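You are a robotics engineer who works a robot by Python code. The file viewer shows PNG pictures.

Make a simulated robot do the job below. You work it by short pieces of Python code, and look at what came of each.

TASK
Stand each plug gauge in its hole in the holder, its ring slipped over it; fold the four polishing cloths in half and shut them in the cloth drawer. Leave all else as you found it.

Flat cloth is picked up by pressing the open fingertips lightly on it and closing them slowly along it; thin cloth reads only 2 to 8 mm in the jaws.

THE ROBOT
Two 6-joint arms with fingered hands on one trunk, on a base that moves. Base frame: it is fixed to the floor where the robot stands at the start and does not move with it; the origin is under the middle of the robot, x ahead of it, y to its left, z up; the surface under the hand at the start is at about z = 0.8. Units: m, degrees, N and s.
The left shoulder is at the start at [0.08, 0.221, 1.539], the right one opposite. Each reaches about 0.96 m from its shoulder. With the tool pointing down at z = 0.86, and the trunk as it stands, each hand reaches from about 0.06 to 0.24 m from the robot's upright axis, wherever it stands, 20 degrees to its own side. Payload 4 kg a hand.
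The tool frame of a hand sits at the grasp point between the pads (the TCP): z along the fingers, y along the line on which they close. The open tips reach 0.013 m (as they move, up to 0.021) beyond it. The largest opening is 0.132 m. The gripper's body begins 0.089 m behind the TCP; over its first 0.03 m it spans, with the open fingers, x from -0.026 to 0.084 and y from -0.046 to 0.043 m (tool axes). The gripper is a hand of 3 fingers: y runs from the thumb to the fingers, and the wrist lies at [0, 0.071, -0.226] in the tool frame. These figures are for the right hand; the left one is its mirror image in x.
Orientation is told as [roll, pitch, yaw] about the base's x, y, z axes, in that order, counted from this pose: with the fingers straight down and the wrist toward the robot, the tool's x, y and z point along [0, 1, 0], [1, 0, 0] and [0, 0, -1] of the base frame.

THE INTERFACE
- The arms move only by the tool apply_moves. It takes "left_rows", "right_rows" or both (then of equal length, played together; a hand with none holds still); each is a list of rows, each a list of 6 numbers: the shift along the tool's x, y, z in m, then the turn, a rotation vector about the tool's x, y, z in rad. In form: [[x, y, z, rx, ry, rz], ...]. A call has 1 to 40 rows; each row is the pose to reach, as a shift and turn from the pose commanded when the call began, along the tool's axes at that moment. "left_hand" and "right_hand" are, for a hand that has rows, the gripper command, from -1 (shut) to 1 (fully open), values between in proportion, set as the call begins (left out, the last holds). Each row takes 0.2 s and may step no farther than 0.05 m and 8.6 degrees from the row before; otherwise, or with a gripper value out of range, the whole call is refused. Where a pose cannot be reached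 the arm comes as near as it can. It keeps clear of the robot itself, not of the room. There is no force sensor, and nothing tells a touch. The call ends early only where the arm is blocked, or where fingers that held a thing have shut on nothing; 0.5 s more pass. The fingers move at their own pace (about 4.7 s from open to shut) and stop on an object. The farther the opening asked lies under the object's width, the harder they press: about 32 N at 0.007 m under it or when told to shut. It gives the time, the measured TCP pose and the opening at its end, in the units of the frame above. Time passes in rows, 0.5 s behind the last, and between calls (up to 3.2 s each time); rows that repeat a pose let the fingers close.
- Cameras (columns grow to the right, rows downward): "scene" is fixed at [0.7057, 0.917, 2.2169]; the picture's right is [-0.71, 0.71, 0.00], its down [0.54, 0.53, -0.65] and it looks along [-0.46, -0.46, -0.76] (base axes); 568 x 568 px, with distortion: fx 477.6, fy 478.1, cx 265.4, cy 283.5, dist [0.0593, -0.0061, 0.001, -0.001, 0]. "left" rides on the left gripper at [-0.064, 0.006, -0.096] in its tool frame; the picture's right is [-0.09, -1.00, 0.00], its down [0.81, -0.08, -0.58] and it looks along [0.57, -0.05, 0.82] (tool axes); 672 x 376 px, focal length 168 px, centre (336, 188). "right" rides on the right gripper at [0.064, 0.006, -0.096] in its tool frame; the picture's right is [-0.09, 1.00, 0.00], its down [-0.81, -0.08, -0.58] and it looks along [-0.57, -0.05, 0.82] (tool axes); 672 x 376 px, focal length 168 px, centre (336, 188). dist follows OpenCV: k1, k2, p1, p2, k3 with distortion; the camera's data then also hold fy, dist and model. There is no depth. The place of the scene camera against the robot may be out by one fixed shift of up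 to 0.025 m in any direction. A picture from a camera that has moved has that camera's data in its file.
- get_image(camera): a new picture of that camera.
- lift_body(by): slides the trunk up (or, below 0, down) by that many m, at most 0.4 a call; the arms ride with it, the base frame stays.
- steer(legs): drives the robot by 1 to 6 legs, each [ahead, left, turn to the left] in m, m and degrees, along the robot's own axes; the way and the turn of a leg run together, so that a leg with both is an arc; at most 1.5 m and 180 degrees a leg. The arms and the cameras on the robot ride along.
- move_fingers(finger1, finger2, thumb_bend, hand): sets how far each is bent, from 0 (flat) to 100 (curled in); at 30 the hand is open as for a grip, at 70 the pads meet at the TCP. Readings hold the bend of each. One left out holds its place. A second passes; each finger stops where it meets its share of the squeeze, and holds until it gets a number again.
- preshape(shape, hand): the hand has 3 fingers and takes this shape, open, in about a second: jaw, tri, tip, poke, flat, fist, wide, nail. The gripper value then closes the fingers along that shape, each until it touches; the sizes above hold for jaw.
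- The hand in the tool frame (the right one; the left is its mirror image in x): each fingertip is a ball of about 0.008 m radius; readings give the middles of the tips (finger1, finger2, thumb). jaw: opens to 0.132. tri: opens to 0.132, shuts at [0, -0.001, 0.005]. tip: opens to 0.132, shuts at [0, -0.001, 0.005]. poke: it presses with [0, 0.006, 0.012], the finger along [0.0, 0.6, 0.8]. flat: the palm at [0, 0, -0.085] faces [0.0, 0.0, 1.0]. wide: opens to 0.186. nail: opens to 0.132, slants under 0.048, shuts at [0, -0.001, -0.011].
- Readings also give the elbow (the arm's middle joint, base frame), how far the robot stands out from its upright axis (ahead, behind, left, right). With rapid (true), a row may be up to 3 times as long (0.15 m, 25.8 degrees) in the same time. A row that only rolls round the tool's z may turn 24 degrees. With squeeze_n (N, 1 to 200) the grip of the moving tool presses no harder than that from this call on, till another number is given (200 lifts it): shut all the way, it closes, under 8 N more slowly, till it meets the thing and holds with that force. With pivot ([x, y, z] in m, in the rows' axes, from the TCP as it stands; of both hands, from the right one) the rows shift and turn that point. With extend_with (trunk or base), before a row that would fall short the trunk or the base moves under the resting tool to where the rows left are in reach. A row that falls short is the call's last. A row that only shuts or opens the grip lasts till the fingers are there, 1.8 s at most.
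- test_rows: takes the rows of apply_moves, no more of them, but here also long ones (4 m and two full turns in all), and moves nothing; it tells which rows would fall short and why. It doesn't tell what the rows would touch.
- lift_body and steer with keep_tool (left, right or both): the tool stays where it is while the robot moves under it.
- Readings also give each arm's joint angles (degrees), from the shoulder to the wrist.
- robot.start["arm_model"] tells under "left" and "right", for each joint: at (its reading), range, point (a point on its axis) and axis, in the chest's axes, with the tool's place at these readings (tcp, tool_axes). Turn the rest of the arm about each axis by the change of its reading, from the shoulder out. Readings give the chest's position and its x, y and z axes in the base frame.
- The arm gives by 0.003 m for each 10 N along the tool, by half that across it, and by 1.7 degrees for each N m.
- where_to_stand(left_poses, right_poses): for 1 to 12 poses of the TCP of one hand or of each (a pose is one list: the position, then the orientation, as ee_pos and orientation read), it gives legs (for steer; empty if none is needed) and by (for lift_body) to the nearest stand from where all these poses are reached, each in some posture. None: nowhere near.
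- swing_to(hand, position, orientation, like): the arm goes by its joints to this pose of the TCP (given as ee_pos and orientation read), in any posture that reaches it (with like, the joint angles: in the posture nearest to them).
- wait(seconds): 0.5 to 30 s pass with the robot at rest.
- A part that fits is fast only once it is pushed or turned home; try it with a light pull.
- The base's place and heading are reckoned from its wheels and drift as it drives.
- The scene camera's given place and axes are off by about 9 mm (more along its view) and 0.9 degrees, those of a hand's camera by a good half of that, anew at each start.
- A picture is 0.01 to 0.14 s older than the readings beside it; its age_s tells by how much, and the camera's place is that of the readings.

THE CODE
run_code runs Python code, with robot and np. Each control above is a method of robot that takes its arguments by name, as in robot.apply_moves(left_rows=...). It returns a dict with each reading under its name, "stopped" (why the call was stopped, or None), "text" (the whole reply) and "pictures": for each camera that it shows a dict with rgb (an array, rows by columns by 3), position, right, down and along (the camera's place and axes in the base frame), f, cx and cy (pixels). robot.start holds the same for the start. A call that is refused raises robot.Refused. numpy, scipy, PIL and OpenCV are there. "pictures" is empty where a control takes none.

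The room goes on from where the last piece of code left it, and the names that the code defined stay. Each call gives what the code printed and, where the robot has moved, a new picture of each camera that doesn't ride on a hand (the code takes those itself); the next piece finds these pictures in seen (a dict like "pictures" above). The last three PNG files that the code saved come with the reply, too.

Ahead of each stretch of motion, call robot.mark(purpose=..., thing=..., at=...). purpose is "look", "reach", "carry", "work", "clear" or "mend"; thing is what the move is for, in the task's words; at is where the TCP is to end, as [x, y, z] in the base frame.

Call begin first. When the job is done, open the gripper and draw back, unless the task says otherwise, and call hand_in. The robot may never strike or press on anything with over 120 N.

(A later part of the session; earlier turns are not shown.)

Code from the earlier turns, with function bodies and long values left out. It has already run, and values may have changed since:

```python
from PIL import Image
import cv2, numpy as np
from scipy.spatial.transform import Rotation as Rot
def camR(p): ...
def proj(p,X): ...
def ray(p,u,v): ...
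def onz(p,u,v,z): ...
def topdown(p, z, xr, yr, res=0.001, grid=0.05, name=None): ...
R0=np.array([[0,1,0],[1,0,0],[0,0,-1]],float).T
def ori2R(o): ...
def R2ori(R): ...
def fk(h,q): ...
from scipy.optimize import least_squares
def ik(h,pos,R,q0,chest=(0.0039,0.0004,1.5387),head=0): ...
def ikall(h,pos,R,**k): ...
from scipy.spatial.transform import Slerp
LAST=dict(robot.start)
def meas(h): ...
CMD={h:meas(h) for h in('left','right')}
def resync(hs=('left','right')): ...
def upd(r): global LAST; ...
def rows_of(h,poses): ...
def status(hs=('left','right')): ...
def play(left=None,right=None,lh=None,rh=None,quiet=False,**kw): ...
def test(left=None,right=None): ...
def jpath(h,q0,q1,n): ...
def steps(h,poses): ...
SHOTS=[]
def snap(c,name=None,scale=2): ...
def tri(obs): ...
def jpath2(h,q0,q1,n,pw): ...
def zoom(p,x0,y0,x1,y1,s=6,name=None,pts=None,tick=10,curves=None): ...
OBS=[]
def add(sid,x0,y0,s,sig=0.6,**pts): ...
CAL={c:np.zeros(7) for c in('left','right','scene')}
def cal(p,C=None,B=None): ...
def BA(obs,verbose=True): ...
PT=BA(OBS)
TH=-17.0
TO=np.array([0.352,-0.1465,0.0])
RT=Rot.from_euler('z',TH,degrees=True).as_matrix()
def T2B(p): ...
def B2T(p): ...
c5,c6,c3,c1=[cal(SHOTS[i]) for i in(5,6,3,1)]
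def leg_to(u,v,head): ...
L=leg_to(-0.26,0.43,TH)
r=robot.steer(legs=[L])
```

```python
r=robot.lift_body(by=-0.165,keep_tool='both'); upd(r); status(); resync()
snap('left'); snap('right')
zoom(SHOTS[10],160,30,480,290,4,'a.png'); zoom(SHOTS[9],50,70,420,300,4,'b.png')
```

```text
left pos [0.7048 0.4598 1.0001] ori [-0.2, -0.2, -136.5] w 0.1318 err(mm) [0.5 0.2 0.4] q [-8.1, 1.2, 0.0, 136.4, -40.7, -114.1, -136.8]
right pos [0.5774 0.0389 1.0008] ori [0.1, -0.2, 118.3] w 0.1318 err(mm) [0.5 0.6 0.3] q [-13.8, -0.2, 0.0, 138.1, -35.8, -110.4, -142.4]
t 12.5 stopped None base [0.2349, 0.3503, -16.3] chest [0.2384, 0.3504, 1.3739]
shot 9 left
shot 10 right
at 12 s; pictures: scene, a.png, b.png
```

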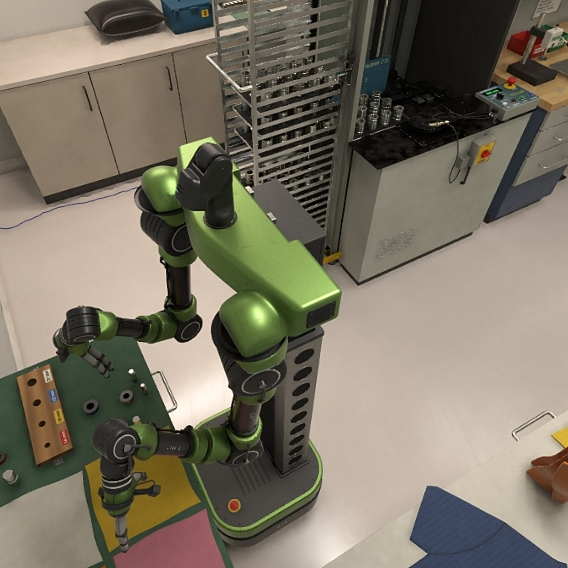

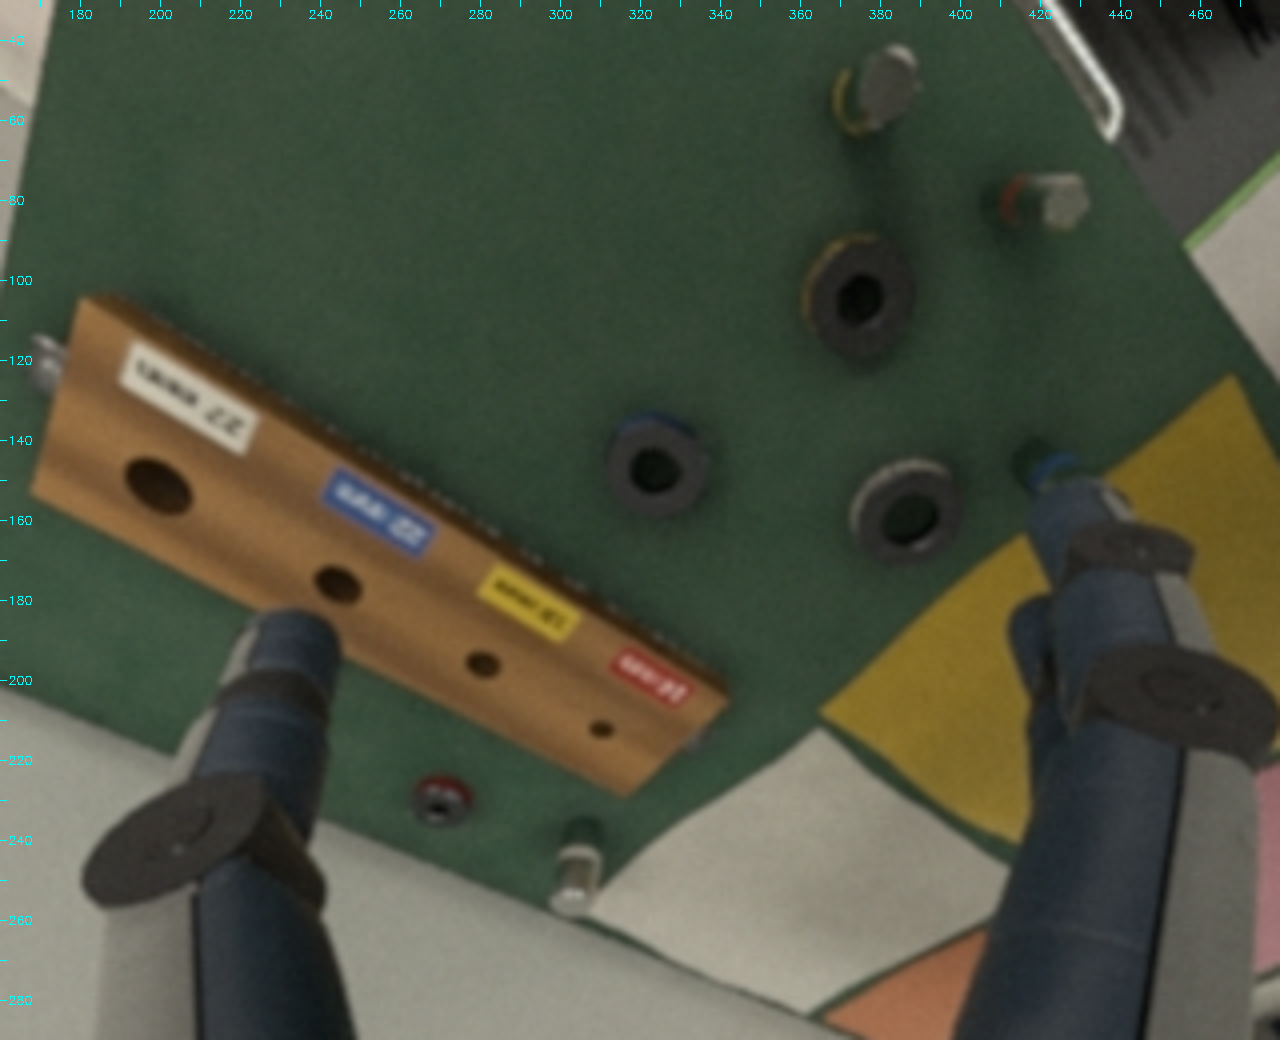

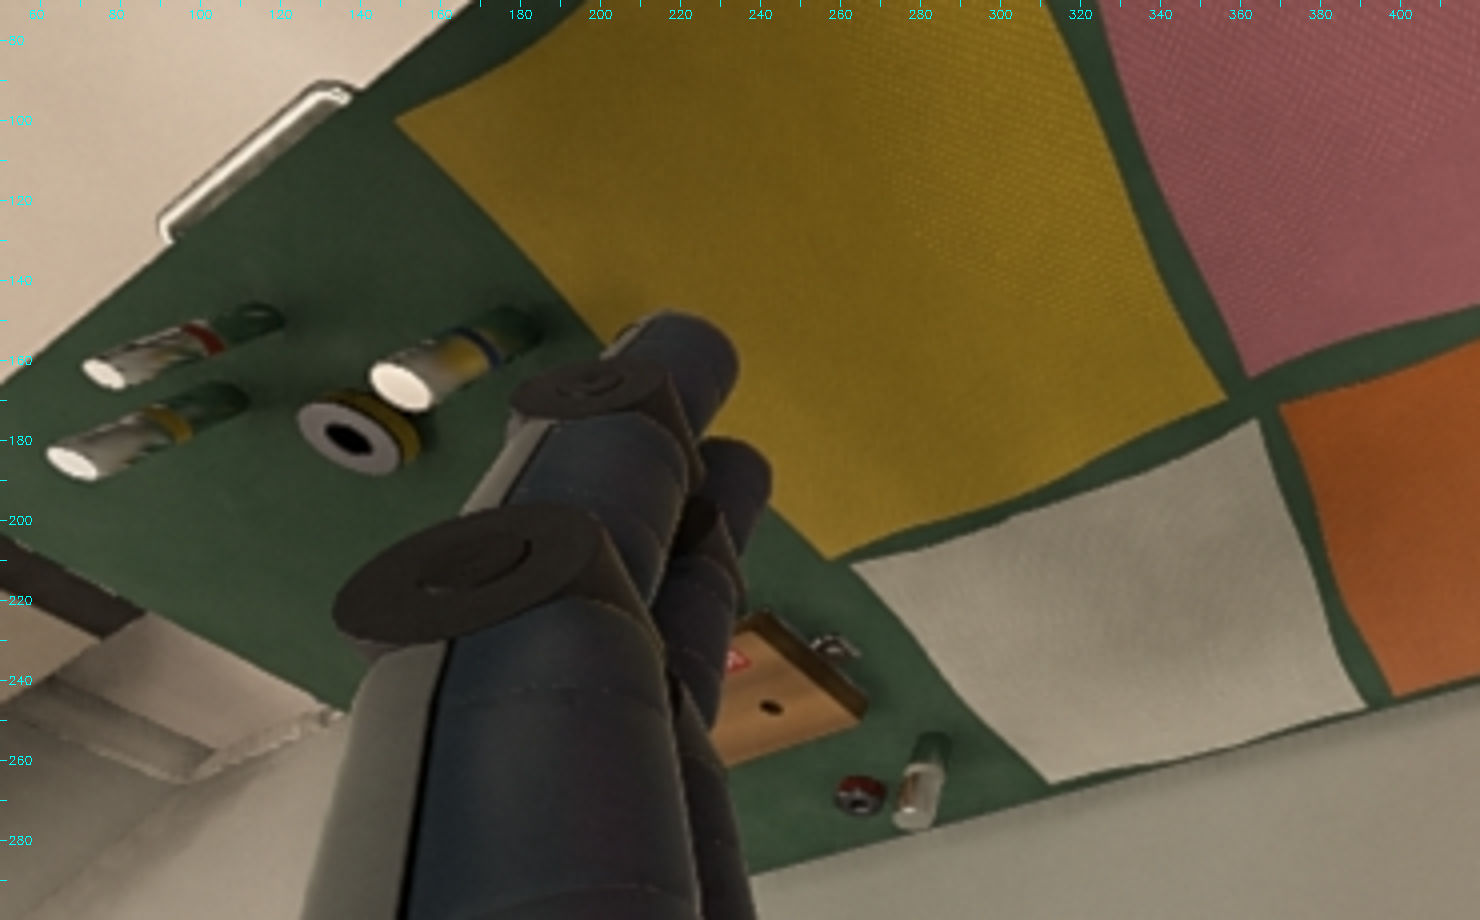

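```python
add(10,160,30,4,0.4,h27=(158.5,486),h22=(338,585),h18=(483,665),h14=(601,729),rB=(656,470),rY=(860,299),rW=(910,519),rR=(440,806),gY=(888,88),gR=(1065,202))
add(10,160,30,4,0.8,Y1=(1233,373),Y2=(818,711),W1=(820,728),HFR=(30,490),HNR=(81,297),HFL=(626,798),HNL=(731,703),gW=(571,905))
add(9,50,70,4,0.5,h14=(771,707),rY=(347,437),gR=(104,374),gY=(72,463),gB=(401,388),rR=(858,802),Y1=(393,120),Y2=(829,560),W1=(850,564),gW=(914,822))
GRP={}  # shot id -> group
def grp(s): return GRP.get(s,0 if s<=6 else 1)
BS={0:np.zeros(3)}
def calS(s): return cal(SHOTS[s],None,BS.get(grp(s)))
def BA(obs,verbose=True,show=None):
    cnt={}
    for o in obs: cnt[o[1]]=cnt.get(o[1],0)+1
    obs=[o for o in obs if cnt[o[1]]>1]
    names=sorted({o[1] for o in obs}); X0=[]
    for n in names: X0.append(PT[n] if n in PT else tri([(calS(o[0]),o[2],o[3]) for o in obs if o[1]==n])[0])
    cams=['left','right','scene']; sids=sorted({o[0] for o in obs}); gs=sorted(BS); nb=21+3*len(gs)
    by={s:[o for o in obs if o[0]==s] for s in sids}
    ix={s:[names.index(o[1]) for o in by[s]] for s in sids}; uvs={s:np.array([o[2:5] for o in by[s]]) for s in sids}
    def f(x,pr=False):
        C={c:x[7*i:7*i+7] for i,c in enumerate(cams)}; B={g:x[21+3*i:24+3*i] for i,g in enumerate(gs)}; X=x[nb:].reshape(-1,3); r=[]
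        for s in sids:
            e=proj(cal(SHOTS[s],C,B.get(grp(s))),X[ix[s]])-uvs[s][:,:2]
            if pr and (show is None or s in show): print(s,{o[1]:np.round(ee,1).tolist() for o,ee in zip(by[s],e)})
            r.append((e/uvs[s][:,2:]).ravel())
        for c in cams: r.append(C[c]/(np.array([.006]*3+[.008]*3+[.002]) if c!='scene' else np.array([.015]*3+[.01]*3+[.003])))
        for g in gs: r.append(B[g]/0.03)
        return np.concatenate(r)
    s=least_squares(f,np.r_[np.concatenate([CAL[c] for c in cams]),np.concatenate([BS[g] for g in gs]),np.ravel(X0)],loss='soft_l1',x_scale=0.003)
    if verbose: f(s.x,True)
    sd=np.sqrt(np.diag(np.linalg.inv(s.jac.T@s.jac)))
    for i,c in enumerate(cams): CAL[c]=s.x[7*i:7*i+7]; print(c,CAL[c],sd[7*i:7*i+7])
    for i,g in enumerate(gs): BS[g]=s.x[21+3*i:24+3*i]; print('grp',g,BS[g])
    PT.update(dict(zip(names,s.x[nb:].reshape(-1,3))))
BA(OBS,show=[9,10])
for k,v in PT.items(): print(k,v,B2T(v))
# check fingertips
for s in(9,10):
    p=calS(s); tips=p['tp']+p['tips']@p['tR'].T; cs=[]
    for t in tips:
        d=t-p['position']; d/=np.linalg.norm(d); a=np.cross(d,[0,0,1]); a/=np.linalg.norm(a); b=np.cross(d,a)
        cs.append(proj(p,[t+0.008*(a*np.cos(w)+b*np.sin(w)) for w in np.linspace(0,6.28,30)]))
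    zoom(p,180,130,480,230,5,'ab'[s-9]+'.png',curves=cs)
```

```text
9 {'h14': [0.1, 0.3], 'rY': [0.5, 0.6], 'gR': [-0.1, -0.0], 'gY': [-0.1, 0.0], 'gB': [0.1, -0.1], 'rR': [0.0, -0.1], 'Y1': [-0.1, -0.2], 'Y2': [-0.1, 0.0], 'W1': [0.3, 0.2], 'gW': [-0.1, -0.5]}
10 {'h27': [0.0, -0.1], 'h22': [0.0, -0.1], 'h18': [-0.0, -0.2], 'h14': [0.0, -0.1], 'rB': [-0.1, 0.1], 'rY': [-0.0, 0.0], 'rW': [0.1, -0.1], 'rR': [0.0, 0.0], 'gY': [-0.1, -0.0], 'gR': [-0.0, 0.2], 'Y1': [0.2, 0.2], 'Y2': [0.3, 0.2], 'W1': [-0.2, -0.4], 'HFR': [0.1, 0.3], 'HNR': [0.3, -0.2], 'HFL': [-0.0, -0.3], 'HNL': [-0.3, -0.4], 'gW': [0.3, -0.4]}
left [-0.0026 -0.0024  0.0035 -0.002  -0.0059  0.0147 -0.0002] [0.0013 0.0015 0.0015 0.0029 0.0023 0.0023 0.0019]
right [ 0.0071 -0.0025 -0.0097  0.0002  0.0014  0.014  -0.0005] [0.0012 0.0014 0.0012 0.0027 0.0027 0.0024 0.002 ]
scene [-0.016   0.0048  0.0011 -0.008   0.0011  0.0057  0.0004] [0.0087 0.0096 0.0073 0.0059 0.0055 0.0041 0.0029]
grp 0 [0.0034 0.0047 0.0042]
HFL [0.8206 0.0954 0.823 ] [0.3774 0.3683 0.823 ]
HFR [ 0.73   -0.2123  0.8212] [0.3807 0.0476 0.8212]
HNL [0.7271 0.1244 0.8216] [0.2795 0.3688 0.8216]
HNR [ 0.6349 -0.1851  0.8182] [0.2818 0.0458 0.8182]
P1 [0.5595 0.5224 0.8023] [0.0029 0.7003 0.8023]
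TFR [ 0.8842 -0.3008  0.7952] [0.554  0.0081 0.7952]
TNR [ 0.3564 -0.1394  0.799 ] [0.0022 0.008  0.799 ]
W1 [0.7409 0.1911 0.8015] [0.2732 0.4365 0.8015]
Y1 [0.4882 0.2605 0.8028] [0.0112 0.429  0.8028]
Y2 [0.7297 0.1851 0.8021] [0.2643 0.4276 0.8021]
Y4 [0.5588 0.4993 0.8041] [0.0089 0.6781 0.8041]
gB [0.5527 0.2038 0.8606] [0.0895 0.3937 0.8606]
gR [0.4736 0.1246 0.86  ] [0.0371 0.2948 0.86  ]
gW [0.8849 0.0852 0.8591] [0.4419 0.3774 0.8591]
gY [0.4707 0.0594 0.8601] [0.0533 0.2316 0.8601]
h14 [0.7731 0.0644 0.8215] [0.341  0.3248 0.8215]
h18 [ 0.7517 -0.0074  0.8218] [0.3415 0.2499 0.8218]
h22 [ 0.7293 -0.0824  0.8214] [0.3421 0.1716 0.8214]
h27 [ 0.7064 -0.1605  0.8207] [0.343  0.0902 0.8207]
rB [0.6202 0.0414 0.8126] [0.2015 0.2581 0.8126]
rR [ 0.8862 -0.0101  0.8111] [0.471  0.2867 0.8111]
rW [0.5971 0.1617 0.8133] [0.1443 0.3664 0.8133]
rY [0.5236 0.0917 0.8136] [0.0945 0.278  0.8136]
at 12 s; pictures: a.png, b.png
```

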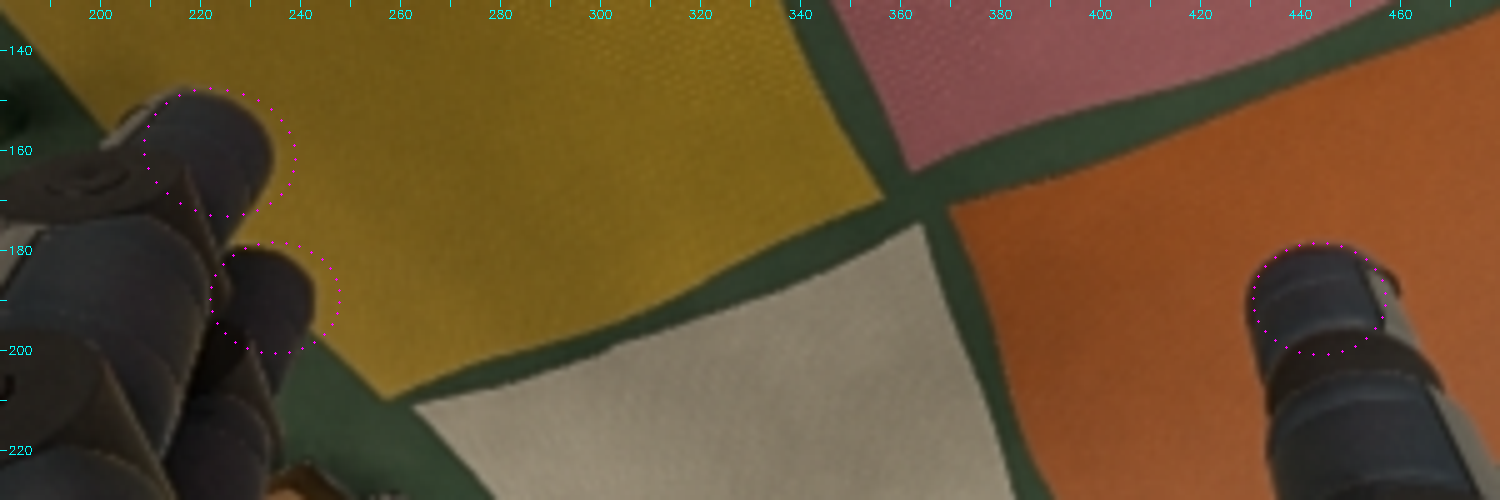

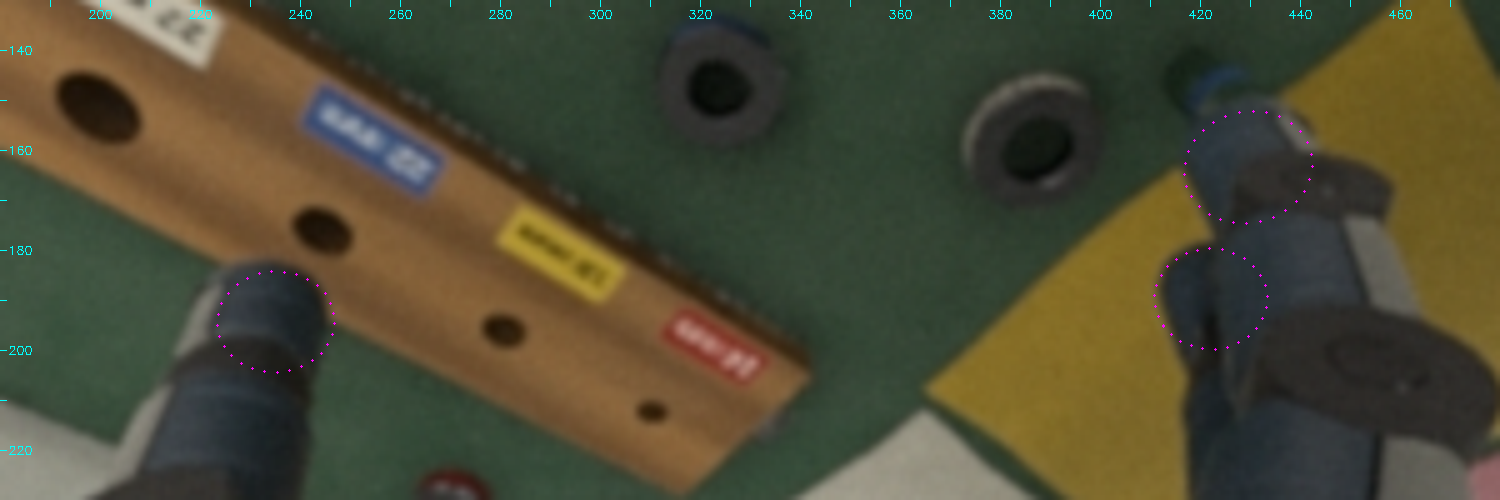

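```python
def Rz(yawT,tilt=(0,0)): return RT@Rot.from_euler('xyz',[tilt[0],tilt[1],yawT],degrees=True).as_matrix()@R0
def gv(w): return float(np.clip(w/0.132*2-1,-1,1))
def path(h,wps,step=0.035,rot=7.5,blend=0.03,nmin=2,start=None):
    # wps: list of (pos,R); rounded corners, eased ends
    p0,Ra=start or CMD[h]; ps=[np.array(p0,float)]+[np.array(w[0],float) for w in wps]; Rs=[Ra]+[w[1] for w in wps]
    seg=[max(np.linalg.norm(ps[i+1]-ps[i]),np.degrees(Rot.from_matrix(Rs[i].T@Rs[i+1]).magnitude())/rot*step,1e-5) for i in range(len(wps))]
    S=np.r_[0,np.cumsum(seg)]; sl=Slerp(S,Rot.from_matrix(Rs)); ps=np.array(ps)
    lin=lambda s: np.array([np.interp(s,S,ps[:,k]) for k in range(3)])
    def at(s):
        for i in range(1,len(S)-1):
            b=min(blend,seg[i-1]/2,seg[i]/2)
            if abs(s-S[i])<b:
                t=(s-S[i]+b)/(2*b); return (1-t)**2*lin(S[i]-b)+2*t*(1-t)*ps[i]+t*t*lin(S[i]+b)
        return lin(s)
    n=max(nmin,int(np.ceil(S[-1]/step))+(1 if S[-1]>step else 0))
    w=np.ones(n)
    if n>=3: w[0]=w[-1]=0.5
    ss=np.minimum(np.cumsum(w)/w.sum()*S[-1],S[-1])
    return [(at(s),sl(s).as_matrix()) for s in ss]
def chk(h,poses):
    q=np.array(LAST[h+'_joint angles']); 
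    for p,R in poses:
        q,e=ik(h,p,R,q,chest=LAST['chest position'],head=LAST['robot x, y, heading'][2]); print(np.round(B2T(p),3),np.round(q),round(e,3))
g=PT['gY']; tgt=np.r_[g[:2],0.888]
pp=path('right',[(np.r_[g[:2]*0.8+CMD['right'][0][:2]*0.2,0.92],Rz(135)),(tgt,Rz(135))],step=0.025)
chk('right',pp); test(right=pp)
robot.mark(purpose='reach',thing='18 mm plug gauge',at=tgt.tolist())
play(right=pp,rh=gv(0.056)); p=snap('right','a.png')
```

```text
[0.153 0.242 0.993] [ -13.   -2.    0.  138.  -35. -109. -141.] 0.0
[0.137 0.241 0.978] [ -14.   -7.    0.  140.  -35. -107. -139.] 0.0
[0.12  0.239 0.963] [ -15.  -11.    0.  140.  -35. -104. -137.] 0.0
[0.104 0.237 0.947] [ -15.  -15.    0.  141.  -35. -102. -134.] 0.0
[0.088 0.235 0.932] [ -16.  -19.    0.  141.  -35.  -99. -131.] 0.0
[0.073 0.234 0.916] [ -17.  -23.    0.  141.  -35.  -96. -128.] 0.0
[0.06  0.232 0.897] [ -18.  -27.    0.  140.  -35.  -92. -125.] 0.0
[0.053 0.232 0.888] [ -18.  -28.    0.  139.  -35.  -91. -123.] 0.0
every row is in reach
right fingertips at the last pose, as now bent (base frame): [[0.425, 0.119, 0.882], [0.447, 0.13, 0.882], [0.506, -0.007, 0.883]]
right pos [0.4712 0.0589 0.8874] ori [0.2, -0.3, 118.2] w 0.0555 err(mm) [ 0.5 -0.5 -0.6] q [-18.1, -28.2, 0.0, 139.4, -34.9, -90.5, -123.8]
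t 15.5 stopped None base [0.2349, 0.3503, -16.3] chest [0.2374, 0.3504, 1.374]
shot 11 right
at 16 s; pictures: scene, a.png
```

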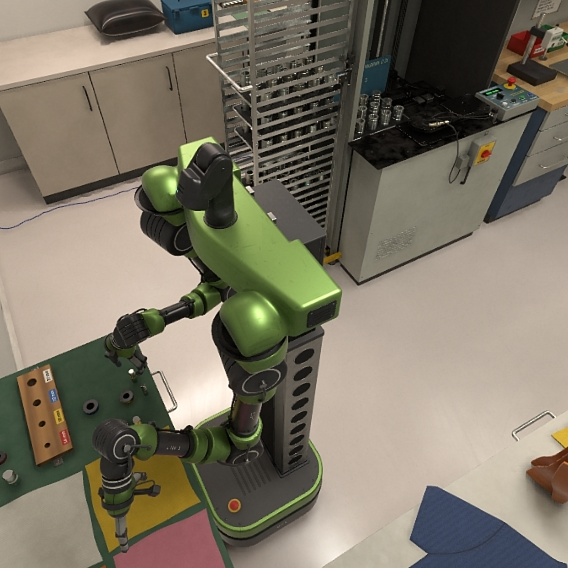

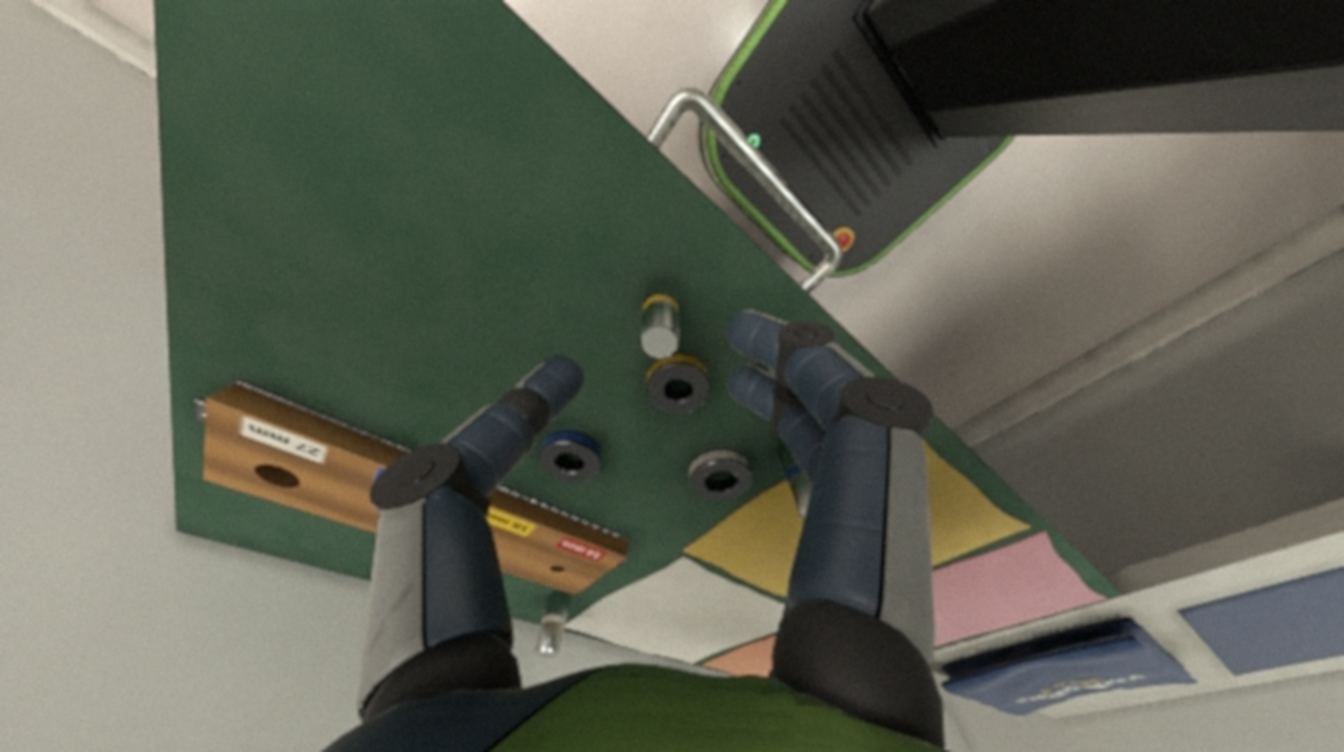

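```python
from scipy.ndimage import map_coordinates, gaussian_filter1d
def circ(c,r,n=48,a0=0,a1=2*np.pi):
    w=np.linspace(a0,a1,n,endpoint=False); return np.array(c)+r*np.stack([np.cos(w),np.sin(w),0*w],1)
def samp(p,X):
    uv=proj(p,X); im=p['rgb'].astype(float)
    return np.stack([map_coordinates(im[...,k],[uv[:,1]-.5,uv[:,0]-.5],order=3,mode='nearest') for k in range(3)],1)
def fitcirc(p,c,r,sign,rng=0.004,n=48,fixr=False,it=3,sel=None):
    # sign +1: brighter outside, -1: brighter inside
    c=np.array(c,float)
    for k in range(it):
        w=np.linspace(0,2*np.pi,n,endpoint=False)
        if sel is not None: w=w[sel(w)]
        D=np.stack([np.cos(w),np.sin(w),0*w],1); rr=np.linspace(r-rng,r+rng,41)
        X=c+D[:,None,:]*rr[None,:,None]; I=samp(p,X.reshape(-1,3)).reshape(len(w),41,3)@[.45,.35,.2]
        G=sign*np.gradient(gaussian_filter1d(I,1.5,axis=1),axis=1); j=G[:,1:-1].argmax(1)+1; i=np.arange(len(w))
        a,b,d=G[i,j-1],G[i,j],G[i,j+1]; off=np.clip(0.5*(a-d)/(a-2*b+d-1e-9),-1,1)
        E=c+D*(rr[j]+off*(rr[1]-rr[0]))[:,None]; ok=(j>1)&(j<39)&(b>0.25*np.median(b))
        f=lambda x:(np.linalg.norm(E[ok,:2]-x[:2],axis=1)-(r if fixr else x[2]))*1000
        s=least_squares(f,[c[0],c[1],r],loss='cauchy',f_scale=0.3,x_scale=1e-3)
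        c[:2]=s.x[:2]
        if not fixr: r=s.x[2]
        rng=max(rng*0.75,0.0025)
    return c,r,float(np.median(np.abs(s.fun))),int(ok.sum())
RAD=dict(h27=.0138,h22=.0113,h18=.0093,h14=.0073,rW=.014,rB=.0115,rY=.0095,rR=.0075,gW=.0135,gB=.011,gY=.009,gR=.007)
def look(s,names,addobs=True,sig=0.3,rng=0.004):
    p=calS(s); cs=[]; out={}
    for n in names:
        c,r,e,k=fitcirc(p,PT[n],RAD[n],-1 if n[0]=='g' else 1,rng=rng); cs.append(proj(p,circ(c,r,24))); out[n]=c
        print(s,n,'d(mm)',np.round((c-PT[n])[:2]*1000,2),'dia',round(r*2000,2),'res',round(e,2),k)
        if addobs:
            OBS[:]=[o for o in OBS if not(o[0]==s and o[1]==n)]; u,v=proj(p,c)[0]; OBS.append((s,n,u,v,sig))
    return cs,out
cs,_=look(11,['gY','rY','rB','rW','h27','h14'])
zoom(SHOTS[11],240,130,420,310,6,'a.png',curves=cs)
look(10,['h27','h22','h18','h14','rY','rB','rW']); look(8,['h27','h22','h18','h14','rY','rB','rW','gY','gR']); look(4,['h27','h22','h18','h14','rB','rW']); look(2,['h22']); look(6,['h27','h22','h18']); look(5,['h27','h22','h18','gY','gB'])
BA(OBS,show=[11,10,8,4])
for k in RAD: print(k,PT[k],B2T(PT[k]))
```

```text
11 gY d(mm) [0.07 0.12] dia 15.83 res 0.14 48
11 rY d(mm) [0.09 0.52] dia 17.6 res 0.33 48
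11 rB d(mm) [ 1.78 -0.04] dia 21.0 res 0.32 48
11 rW d(mm) [1.19 0.34] dia 25.91 res 0.29 48
11 h27 d(mm) [ 2.31 -0.96] dia 26.94 res 0.25 48
11 h14 d(mm) [1.78 0.41] dia 12.83 res 0.35 48
10 h27 d(mm) [0.73 0.28] dia 26.66 res 0.11 48
10 h22 d(mm) [0.48 0.38] dia 21.05 res 0.22 48
10 h18 d(mm) [0.42 0.34] dia 17.27 res 0.1 48
10 h14 d(mm) [0.74 0.51] dia 12.75 res 0.11 48
10 rY d(mm) [0.24 0.22] dia 17.88 res 0.21 48
10 rB d(mm) [ 0.68 -0.31] dia 21.79 res 0.22 48
10 rW d(mm) [ 0.8  -0.05] dia 26.68 res 0.31 48
8 h27 d(mm) [0.45 0.21] dia 26.49 res 0.24 48
8 h22 d(mm) [0.67 0.51] dia 21.2 res 0.21 48
8 h18 d(mm) [0.17 0.19] dia 16.75 res 0.13 48
8 h14 d(mm) [0.51 0.63] dia 12.93 res 0.17 48
8 rY d(mm) [0.11 0.64] dia 18.78 res 0.11 48
8 rB d(mm) [ 0.18 -0.42] dia 21.76 res 0.24 48
8 rW d(mm) [ 0.08 -0.43] dia 27.27 res 0.32 48
8 gY d(mm) [-0.29  0.06] dia 16.08 res 0.21 48
8 gR d(mm) [0.12 0.88] dia 12.34 res 0.19 48
4 h27 d(mm) [ 0.19 -0.08] dia 26.45 res 0.14 48
4 h22 d(mm) [0.05 0.2 ] dia 21.3 res 0.13 48
4 h18 d(mm) [-0.01  0.14] dia 16.42 res 0.18 48
4 h14 d(mm) [0.78 0.5 ] dia 11.76 res 0.26 48
4 rB d(mm) [0.23 0.22] dia 21.58 res 0.38 48
4 rW d(mm) [0.28 0.12] dia 26.15 res 0.49 48
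2 h22 d(mm) [ 0.43 -0.58] dia 22.86 res 0.12 48
6 h27 d(mm) [0.55 0.8 ] dia 25.43 res 0.15 48
6 h22 d(mm) [0.27 0.39] dia 19.35 res 0.15 48
6 h18 d(mm) [-0.13 -0.27] dia 14.8 res 0.15 48
5 h27 d(mm) [0.38 0.18] dia 26.29 res 0.25 48
5 h22 d(mm) [0.46 0.4 ] dia 21.28 res 0.26 48
5 h18 d(mm) [-0.08  0.76] dia 17.94 res 0.18 48
5 gY d(mm) [-0.04  0.01] dia 16.58 res 0.3 48
5 gB d(mm) [-0.07  0.16] dia 20.64 res 0.17 48
4 {'rY': [0.3, -0.8], 'Y2': [0.2, 0.0], 'W1': [0.1, 0.1], 'TFR': [0.1, 0.4], 'HNR': [-0.2, 0.7], 'HFR': [-0.2, -0.4], 'HFL': [-0.0, -0.1], 'HNL': [0.3, -0.8], 'rR': [0.0, 0.1], 'h27': [0.2, 0.0], 'h22': [0.0, 0.1], 'h18': [-0.1, 0.1], 'h14': [-0.0, -0.1], 'rB': [-0.0, 0.2], 'rW': [-0.0, 0.1]}
8 {'h27': [-0.1, 0.0], 'h22': [-0.1, -0.1], 'h18': [0.0, 0.1], 'h14': [-0.1, -0.0], 'rY': [-0.1, -0.0], 'rB': [0.1, 0.2], 'rW': [0.1, 0.2], 'gY': [-0.0, 0.1], 'gR': [-0.2, -0.1]}
10 {'rR': [0.0, 0.0], 'gY': [0.0, -0.2], 'gR': [0.3, 0.5], 'Y1': [0.2, 0.4], 'Y2': [0.4, 0.2], 'W1': [-0.2, -0.4], 'HFR': [0.1, 0.5], 'HNR': [0.3, -0.1], 'HFL': [0.0, -0.2], 'HNL': [-0.3, -0.3], 'gW': [0.3, -0.4], 'h27': [-0.1, -0.1], 'h22': [-0.0, 0.0], 'h18': [-0.0, -0.1], 'h14': [0.0, -0.1], 'rY': [0.1, -0.0], 'rB': [0.1, -0.1], 'rW': [0.1, -0.2]}
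11 {'gY': [0.0, -0.0], 'rY': [-0.1, 0.1], 'rB': [-0.1, -0.1], 'rW': [-0.0, -0.1], 'h27': [0.2, -0.0], 'h14': [0.0, 0.0]}
left [-0.0036 -0.0027  0.0041 -0.0027 -0.0061  0.0142 -0.0002] [0.0011 0.0012 0.0012 0.0025 0.0019 0.0017 0.0019]
right [ 0.0061 -0.003  -0.0095 -0.0003  0.0032  0.0137 -0.0006] [0.0007 0.0009 0.0008 0.0018 0.0018 0.0012 0.0019]
scene [-0.0169  0.0039  0.0042 -0.0085  0.001   0.0055  0.0005] [0.0086 0.0094 0.0071 0.0058 0.0055 0.004  0.003 ]
grp 0 [0.0039 0.0047 0.0047]
h27 [ 0.7062 -0.1598  0.8214] [0.3426 0.0908 0.8214]
h22 [ 0.7294 -0.0821  0.8215] [0.3421 0.1719 0.8215]
h18 [ 0.7516 -0.0073  0.8217] [0.3414 0.25   0.8217]
h14 [0.7726 0.0645 0.8221] [0.3406 0.3247 0.8221]
rW [0.5972 0.1609 0.8137] [0.1446 0.3656 0.8137]
rB [0.6201 0.0407 0.8135] [0.2017 0.2575 0.8135]
rY [0.5237 0.0915 0.8134] [0.0946 0.2778 0.8134]
rR [ 0.8853 -0.01    0.8115] [0.4701 0.2864 0.8115]
gW [0.8842 0.0849 0.8592] [0.4413 0.3769 0.8592]
gB [0.5524 0.2032 0.8605] [0.0894 0.393  0.8605]
gY [0.4706 0.0587 0.8601] [0.0534 0.231  0.8601]
gR [0.4738 0.1243 0.8602] [0.0373 0.2946 0.8602]
at 16 s; pictures: a.png
```

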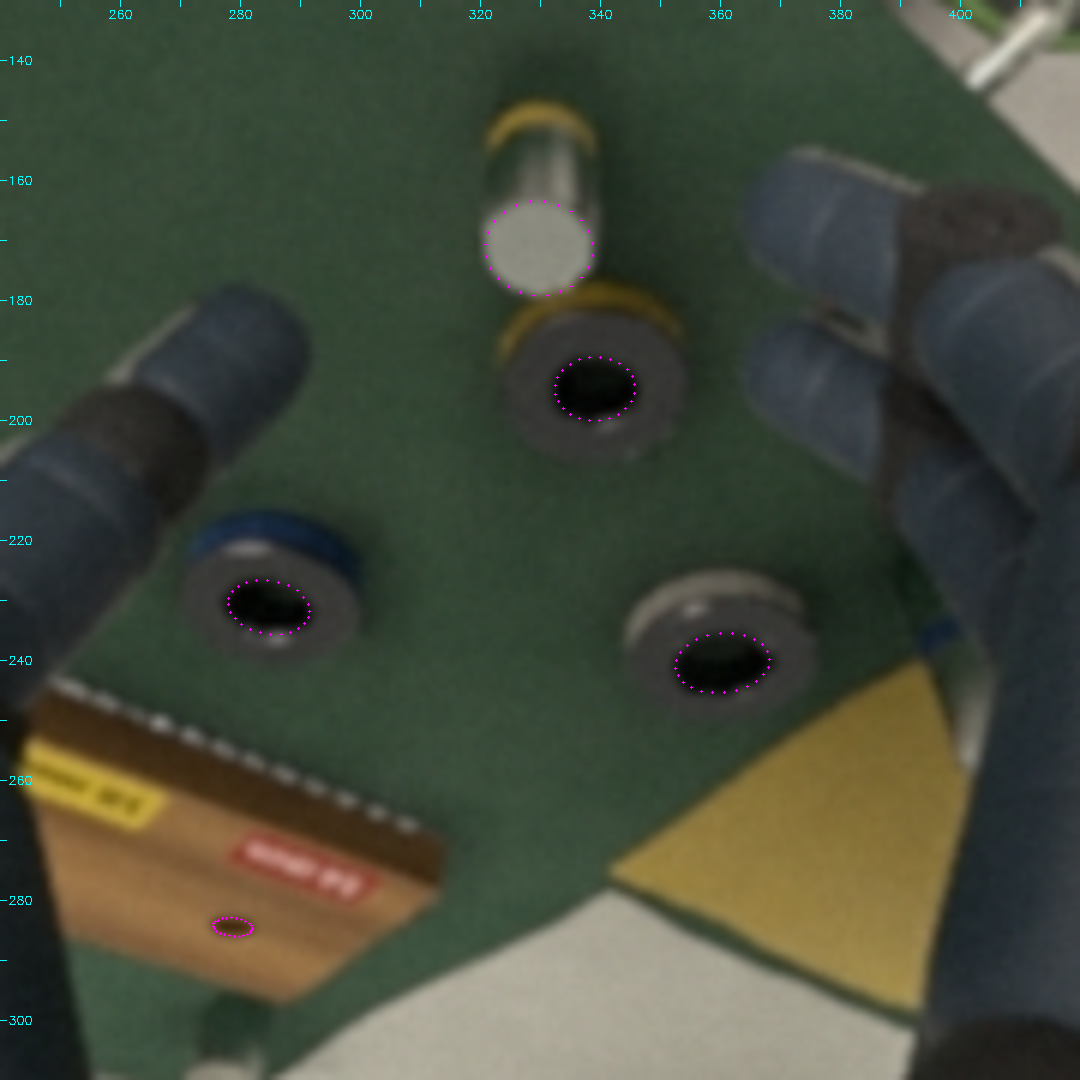

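```python
def yoff(r): return ((r+0.008)-np.sqrt((r+0.008)**2-0.012**2))/2-0.0005
R=Rz(150); g=PT['gY']; tgt=np.r_[g[:2],0.847]-R[:,1]*yoff(0.009)
pp=path('right',[(tgt+[0,0,0.02],R),(tgt,R)],step=0.018)
robot.mark(purpose='reach',thing='18 mm plug gauge',at=tgt.tolist())
play(right=pp,rh=gv(0.04)); snap('right')
play(right=[pp[-1]]*2,rh=-1,squeeze_n=20); p=snap('right'); print(LAST['right_fingertips'])
Image.fromarray(np.hstack([zoom(SHOTS[-2],270,130,400,260,5),zoom(p,270,130,400,260,5)])).save('a.png')
```

```text
right pos [0.4726 0.0573 0.846 ] ori [-0.1, -0.2, 132.8] w 0.04 err(mm) [ 0.6 -0.  -1. ] q [-14.2, -32.1, 0.0, 134.4, -27.9, -73.6, -134.3]
t 17.0 stopped None base [0.2349, 0.3503, -16.3] chest [0.2373, 0.3504, 1.374]
shot 12 right
right pos [0.4726 0.0573 0.8457] ori [-0.1, -0.2, 132.8] w 0.0087 err(mm) [ 0.6 -0.  -1.3] q [-14.2, -32.2, 0.0, 134.4, -27.9, -73.5, -134.2]
t 19.6 stopped None base [0.2349, 0.3503, -16.3] chest [0.2374, 0.3504, 1.374]
shot 13 right
[[0.0121, 0.0077, 0.0038], [-0.013, 0.0169, 0.0053], [0.0006, -0.01, 0.0025]]
at 20 s; pictures: scene, a.png
```

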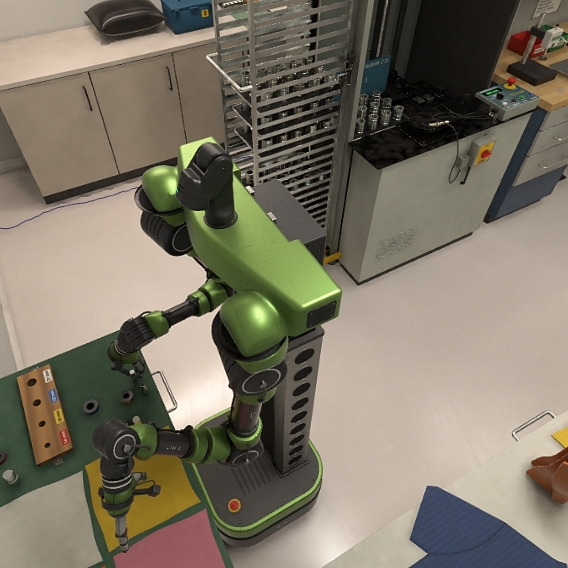

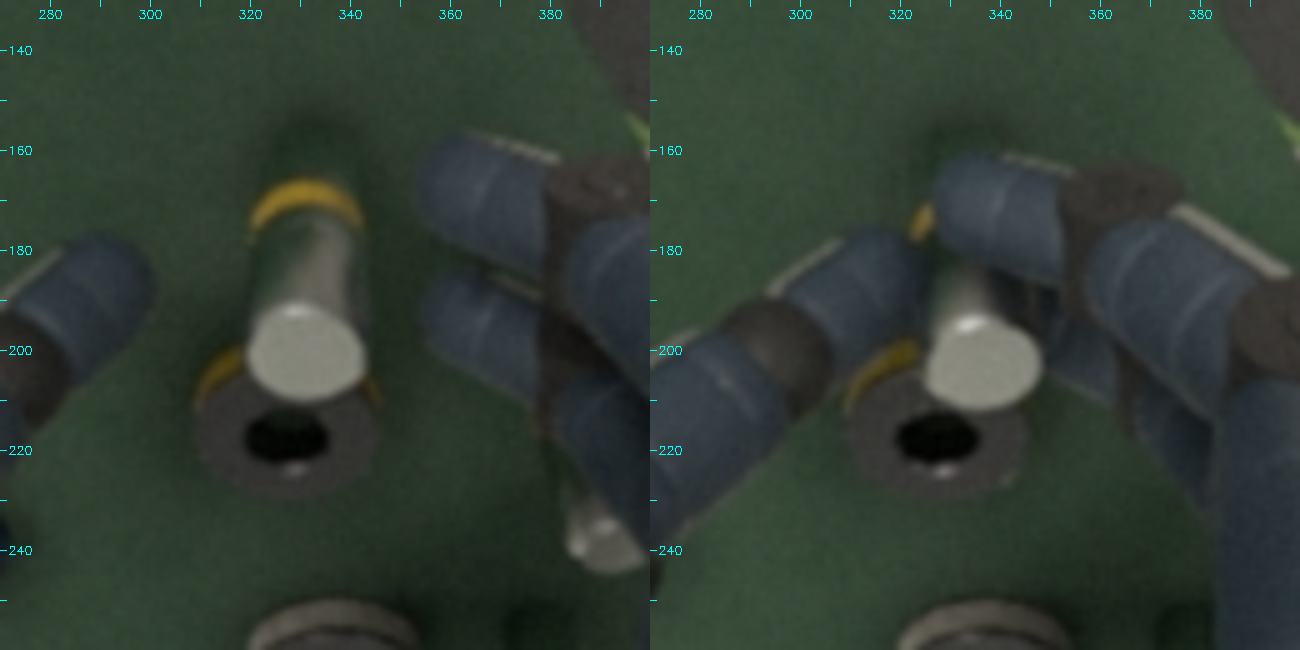

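```python
look(12,['gY','rY','rB'],sig=0.25)
p12,p13=calS(12),calS(13)
c12,r12,_,_=fitcirc(p12,PT['gY'],0.008,-1)
c13,r13,e,k=fitcirc(p13,onz(p13,336.5,202.5,PT['gY'][2]),0.008,-1); print(c12,r12,c13,r13,e,k)
toT=lambda p,X: p['tR'].T@(np.array(X)-p['tp'])
print('top before',toT(p12,c12),'after',toT(p13,c13))
def gauge_curves(p,bot,top,r):
    ax=(top-bot)/np.linalg.norm(top-bot); a=np.cross(ax,[1,0,0]); a/=np.linalg.norm(a); b=np.cross(ax,a)
    w=np.linspace(0,2*np.pi,28,endpoint=False)[:,None]
    return [proj(p,bot+ax*h+rr*(np.cos(w)*a+np.sin(w)*b)) for h,rr in((0.001,r),(0.024,r+.0003),(0.06,r-.001))]
def bright(p,g=0.6,k=1.25):
    q=dict(p); q['rgb']=np.clip((p['rgb']/255.)**g*255*k,0,255).astype(np.uint8); return q
def avg(c,n=6):
    return np.mean([robot.get_image(camera=c)['pictures'][c]['rgb'].astype(float) for i in range(n)],0)
def contrast(p,box):
    q=dict(p); im=p['rgb'].astype(float); x0,y0,x1,y1=box; lo,hi=np.percentile(im[y0:y1,x0:x1],[0.5,88]); q['rgb']=np.clip((im-lo)/(hi-lo)*230,0,255).astype(np.uint8); return q
bot=np.r_[c12[:2],0.8003]; box=(305,140,365,220)
Image.fromarray(np.hstack([zoom(contrast(p12,box),*box,11,curves=gauge_curves(p12,bot,c12,.009)),zoom(contrast(p13,box),*box,11,curves=gauge_curves(p13,bot,c13,.009))])).save('a.png')
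```

```text
12 gY d(mm) [-0.22 -0.45] dia 15.93 res 0.17 48
12 rY d(mm) [-0.04 -0.62] dia 18.14 res 0.46 48
12 rB d(mm) [-1.12 -0.74] dia 22.3 res 0.53 42
[0.4704 0.0583 0.8601] 0.007966023564084414 [0.4695 0.0618 0.8601] 0.00825842971545039 0.11951771851553654 48
top before [ 0.0009  0.0023 -0.0141] after [-0.0008  0.0054 -0.0144]
at 20 s; pictures: a.png
```

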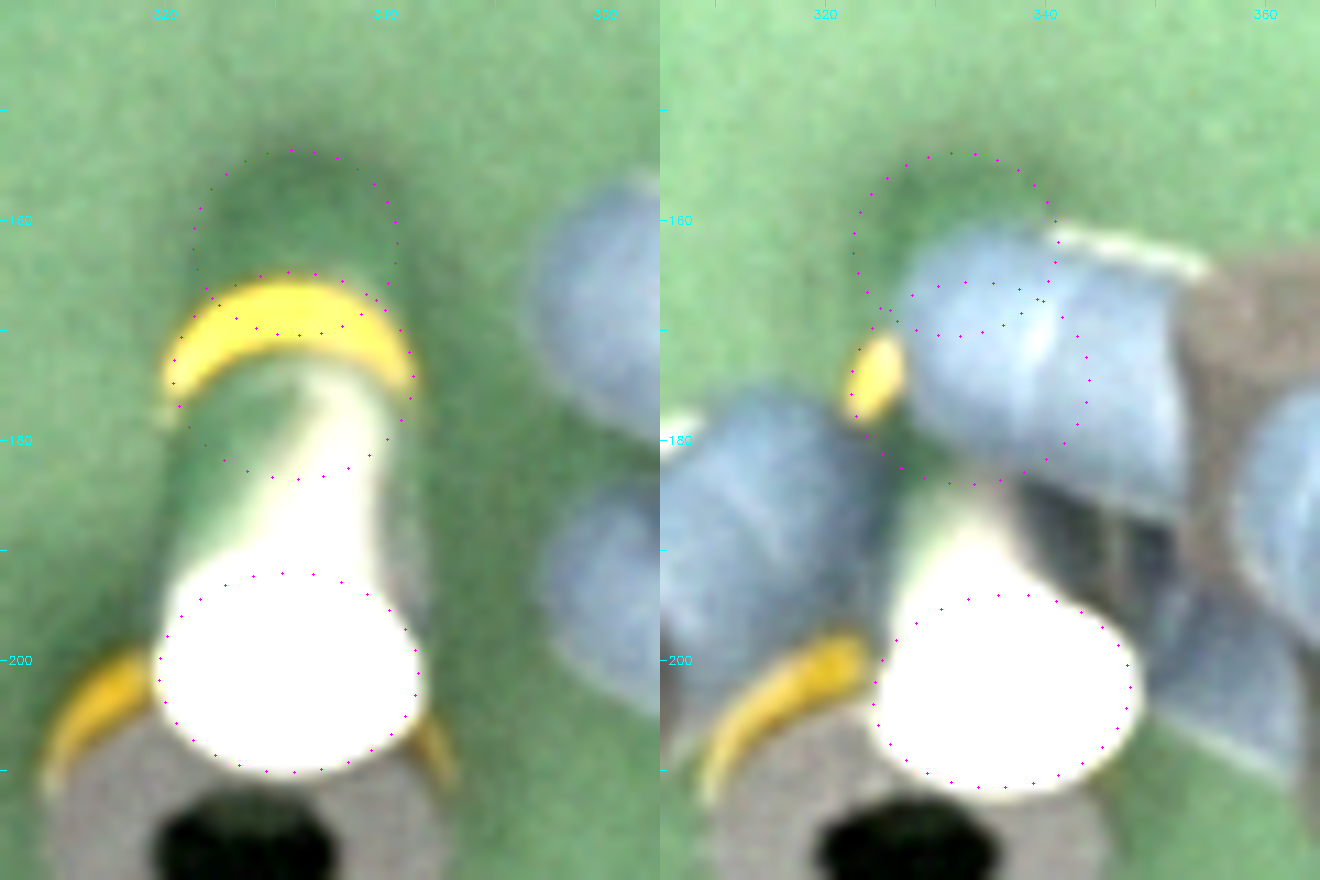

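```python
c13,_,_,_=fitcirc(p13,onz(p13,336.5,202.5,0.8606),0.008,-1)
HELD=dict(top=toT(p13,c13),bot=toT(p13,np.r_[c12[:2],0.8007])); print(HELD)
def place_pose(target,yawT,key='bot'):
    R=Rz(yawT); ax=HELD['top']-HELD['bot']; ax=R@ax/np.linalg.norm(ax)
    c=np.cross(ax,[0,0,1]); R=Rot.from_rotvec(c/(np.linalg.norm(c)+1e-12)*np.arcsin(np.linalg.norm(c))).as_matrix()@R
    return np.array(target)-R@HELD[key],R
tp,R=place_pose(PT['h18']+[0,0,0.010],150); p0,R_=CMD['right']
pp=path('right',[(p0+[0,0,0.055],R_),(tp+[0,0,0.022],R),(tp,R)],step=0.03)
test(right=pp)
robot.mark(purpose='carry',thing='18 mm plug gauge',at=tp.tolist())
play(right=pp); p=snap('right','b.png'); print(LAST['right_fingertips'])
p=calS(p['id']); W=lambda p,k: p['tp']+p['tR']@HELD[k]
cs,o=look(p['id'],['h14','h22'],sig=0.25)
c,r,e,k=fitcirc(p,W(p,'top'),0.008,-1); print('top now',toT(p,c),HELD['top'],r,e)
zoom(p,280,120,400,240,9,'a.png',curves=cs+gauge_curves(p,W(p,'bot'),W(p,'top'),.009)+[proj(p,circ(PT['h18'],.0093,30))]);
```

```text
{'top': array([-0.0004,  0.0055, -0.0149]), 'bot': array([0.001 , 0.0021, 0.045 ])}
every row is in reach
right fingertips at the last pose, as now bent (base frame): [[0.74, -0.013, 0.872], [0.752, 0.009, 0.872], [0.761, -0.018, 0.872]]
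right pos [ 0.7554 -0.0111  0.8753] ori [-1.3, -3.3, 132.8] w 0.0077 err(mm) [ 0.7 -0.4 -1.3] q [-5.9, 15.3, 0.0, 95.1, -20.3, -79.4, -144.9]
t 23.1 stopped None base [0.2349, 0.3503, -16.3] chest [0.239, 0.3501, 1.374]
shot 14 right
[[0.0116, 0.0045, 0.0026], [-0.0118, 0.0178, 0.0057], [0.0001, -0.0073, 0.0013]]
14 h14 d(mm) [-1.17  0.01] dia 17.01 res 0.97 44
14 h22 d(mm) [-0.28 -0.23] dia 23.2 res 0.05 48
top now [-0.0009  0.0074 -0.0148] [-0.0004  0.0055 -0.0149] 0.007955958178143003 0.17546916595629874
at 23 s; pictures: scene, b.png, a.png
```

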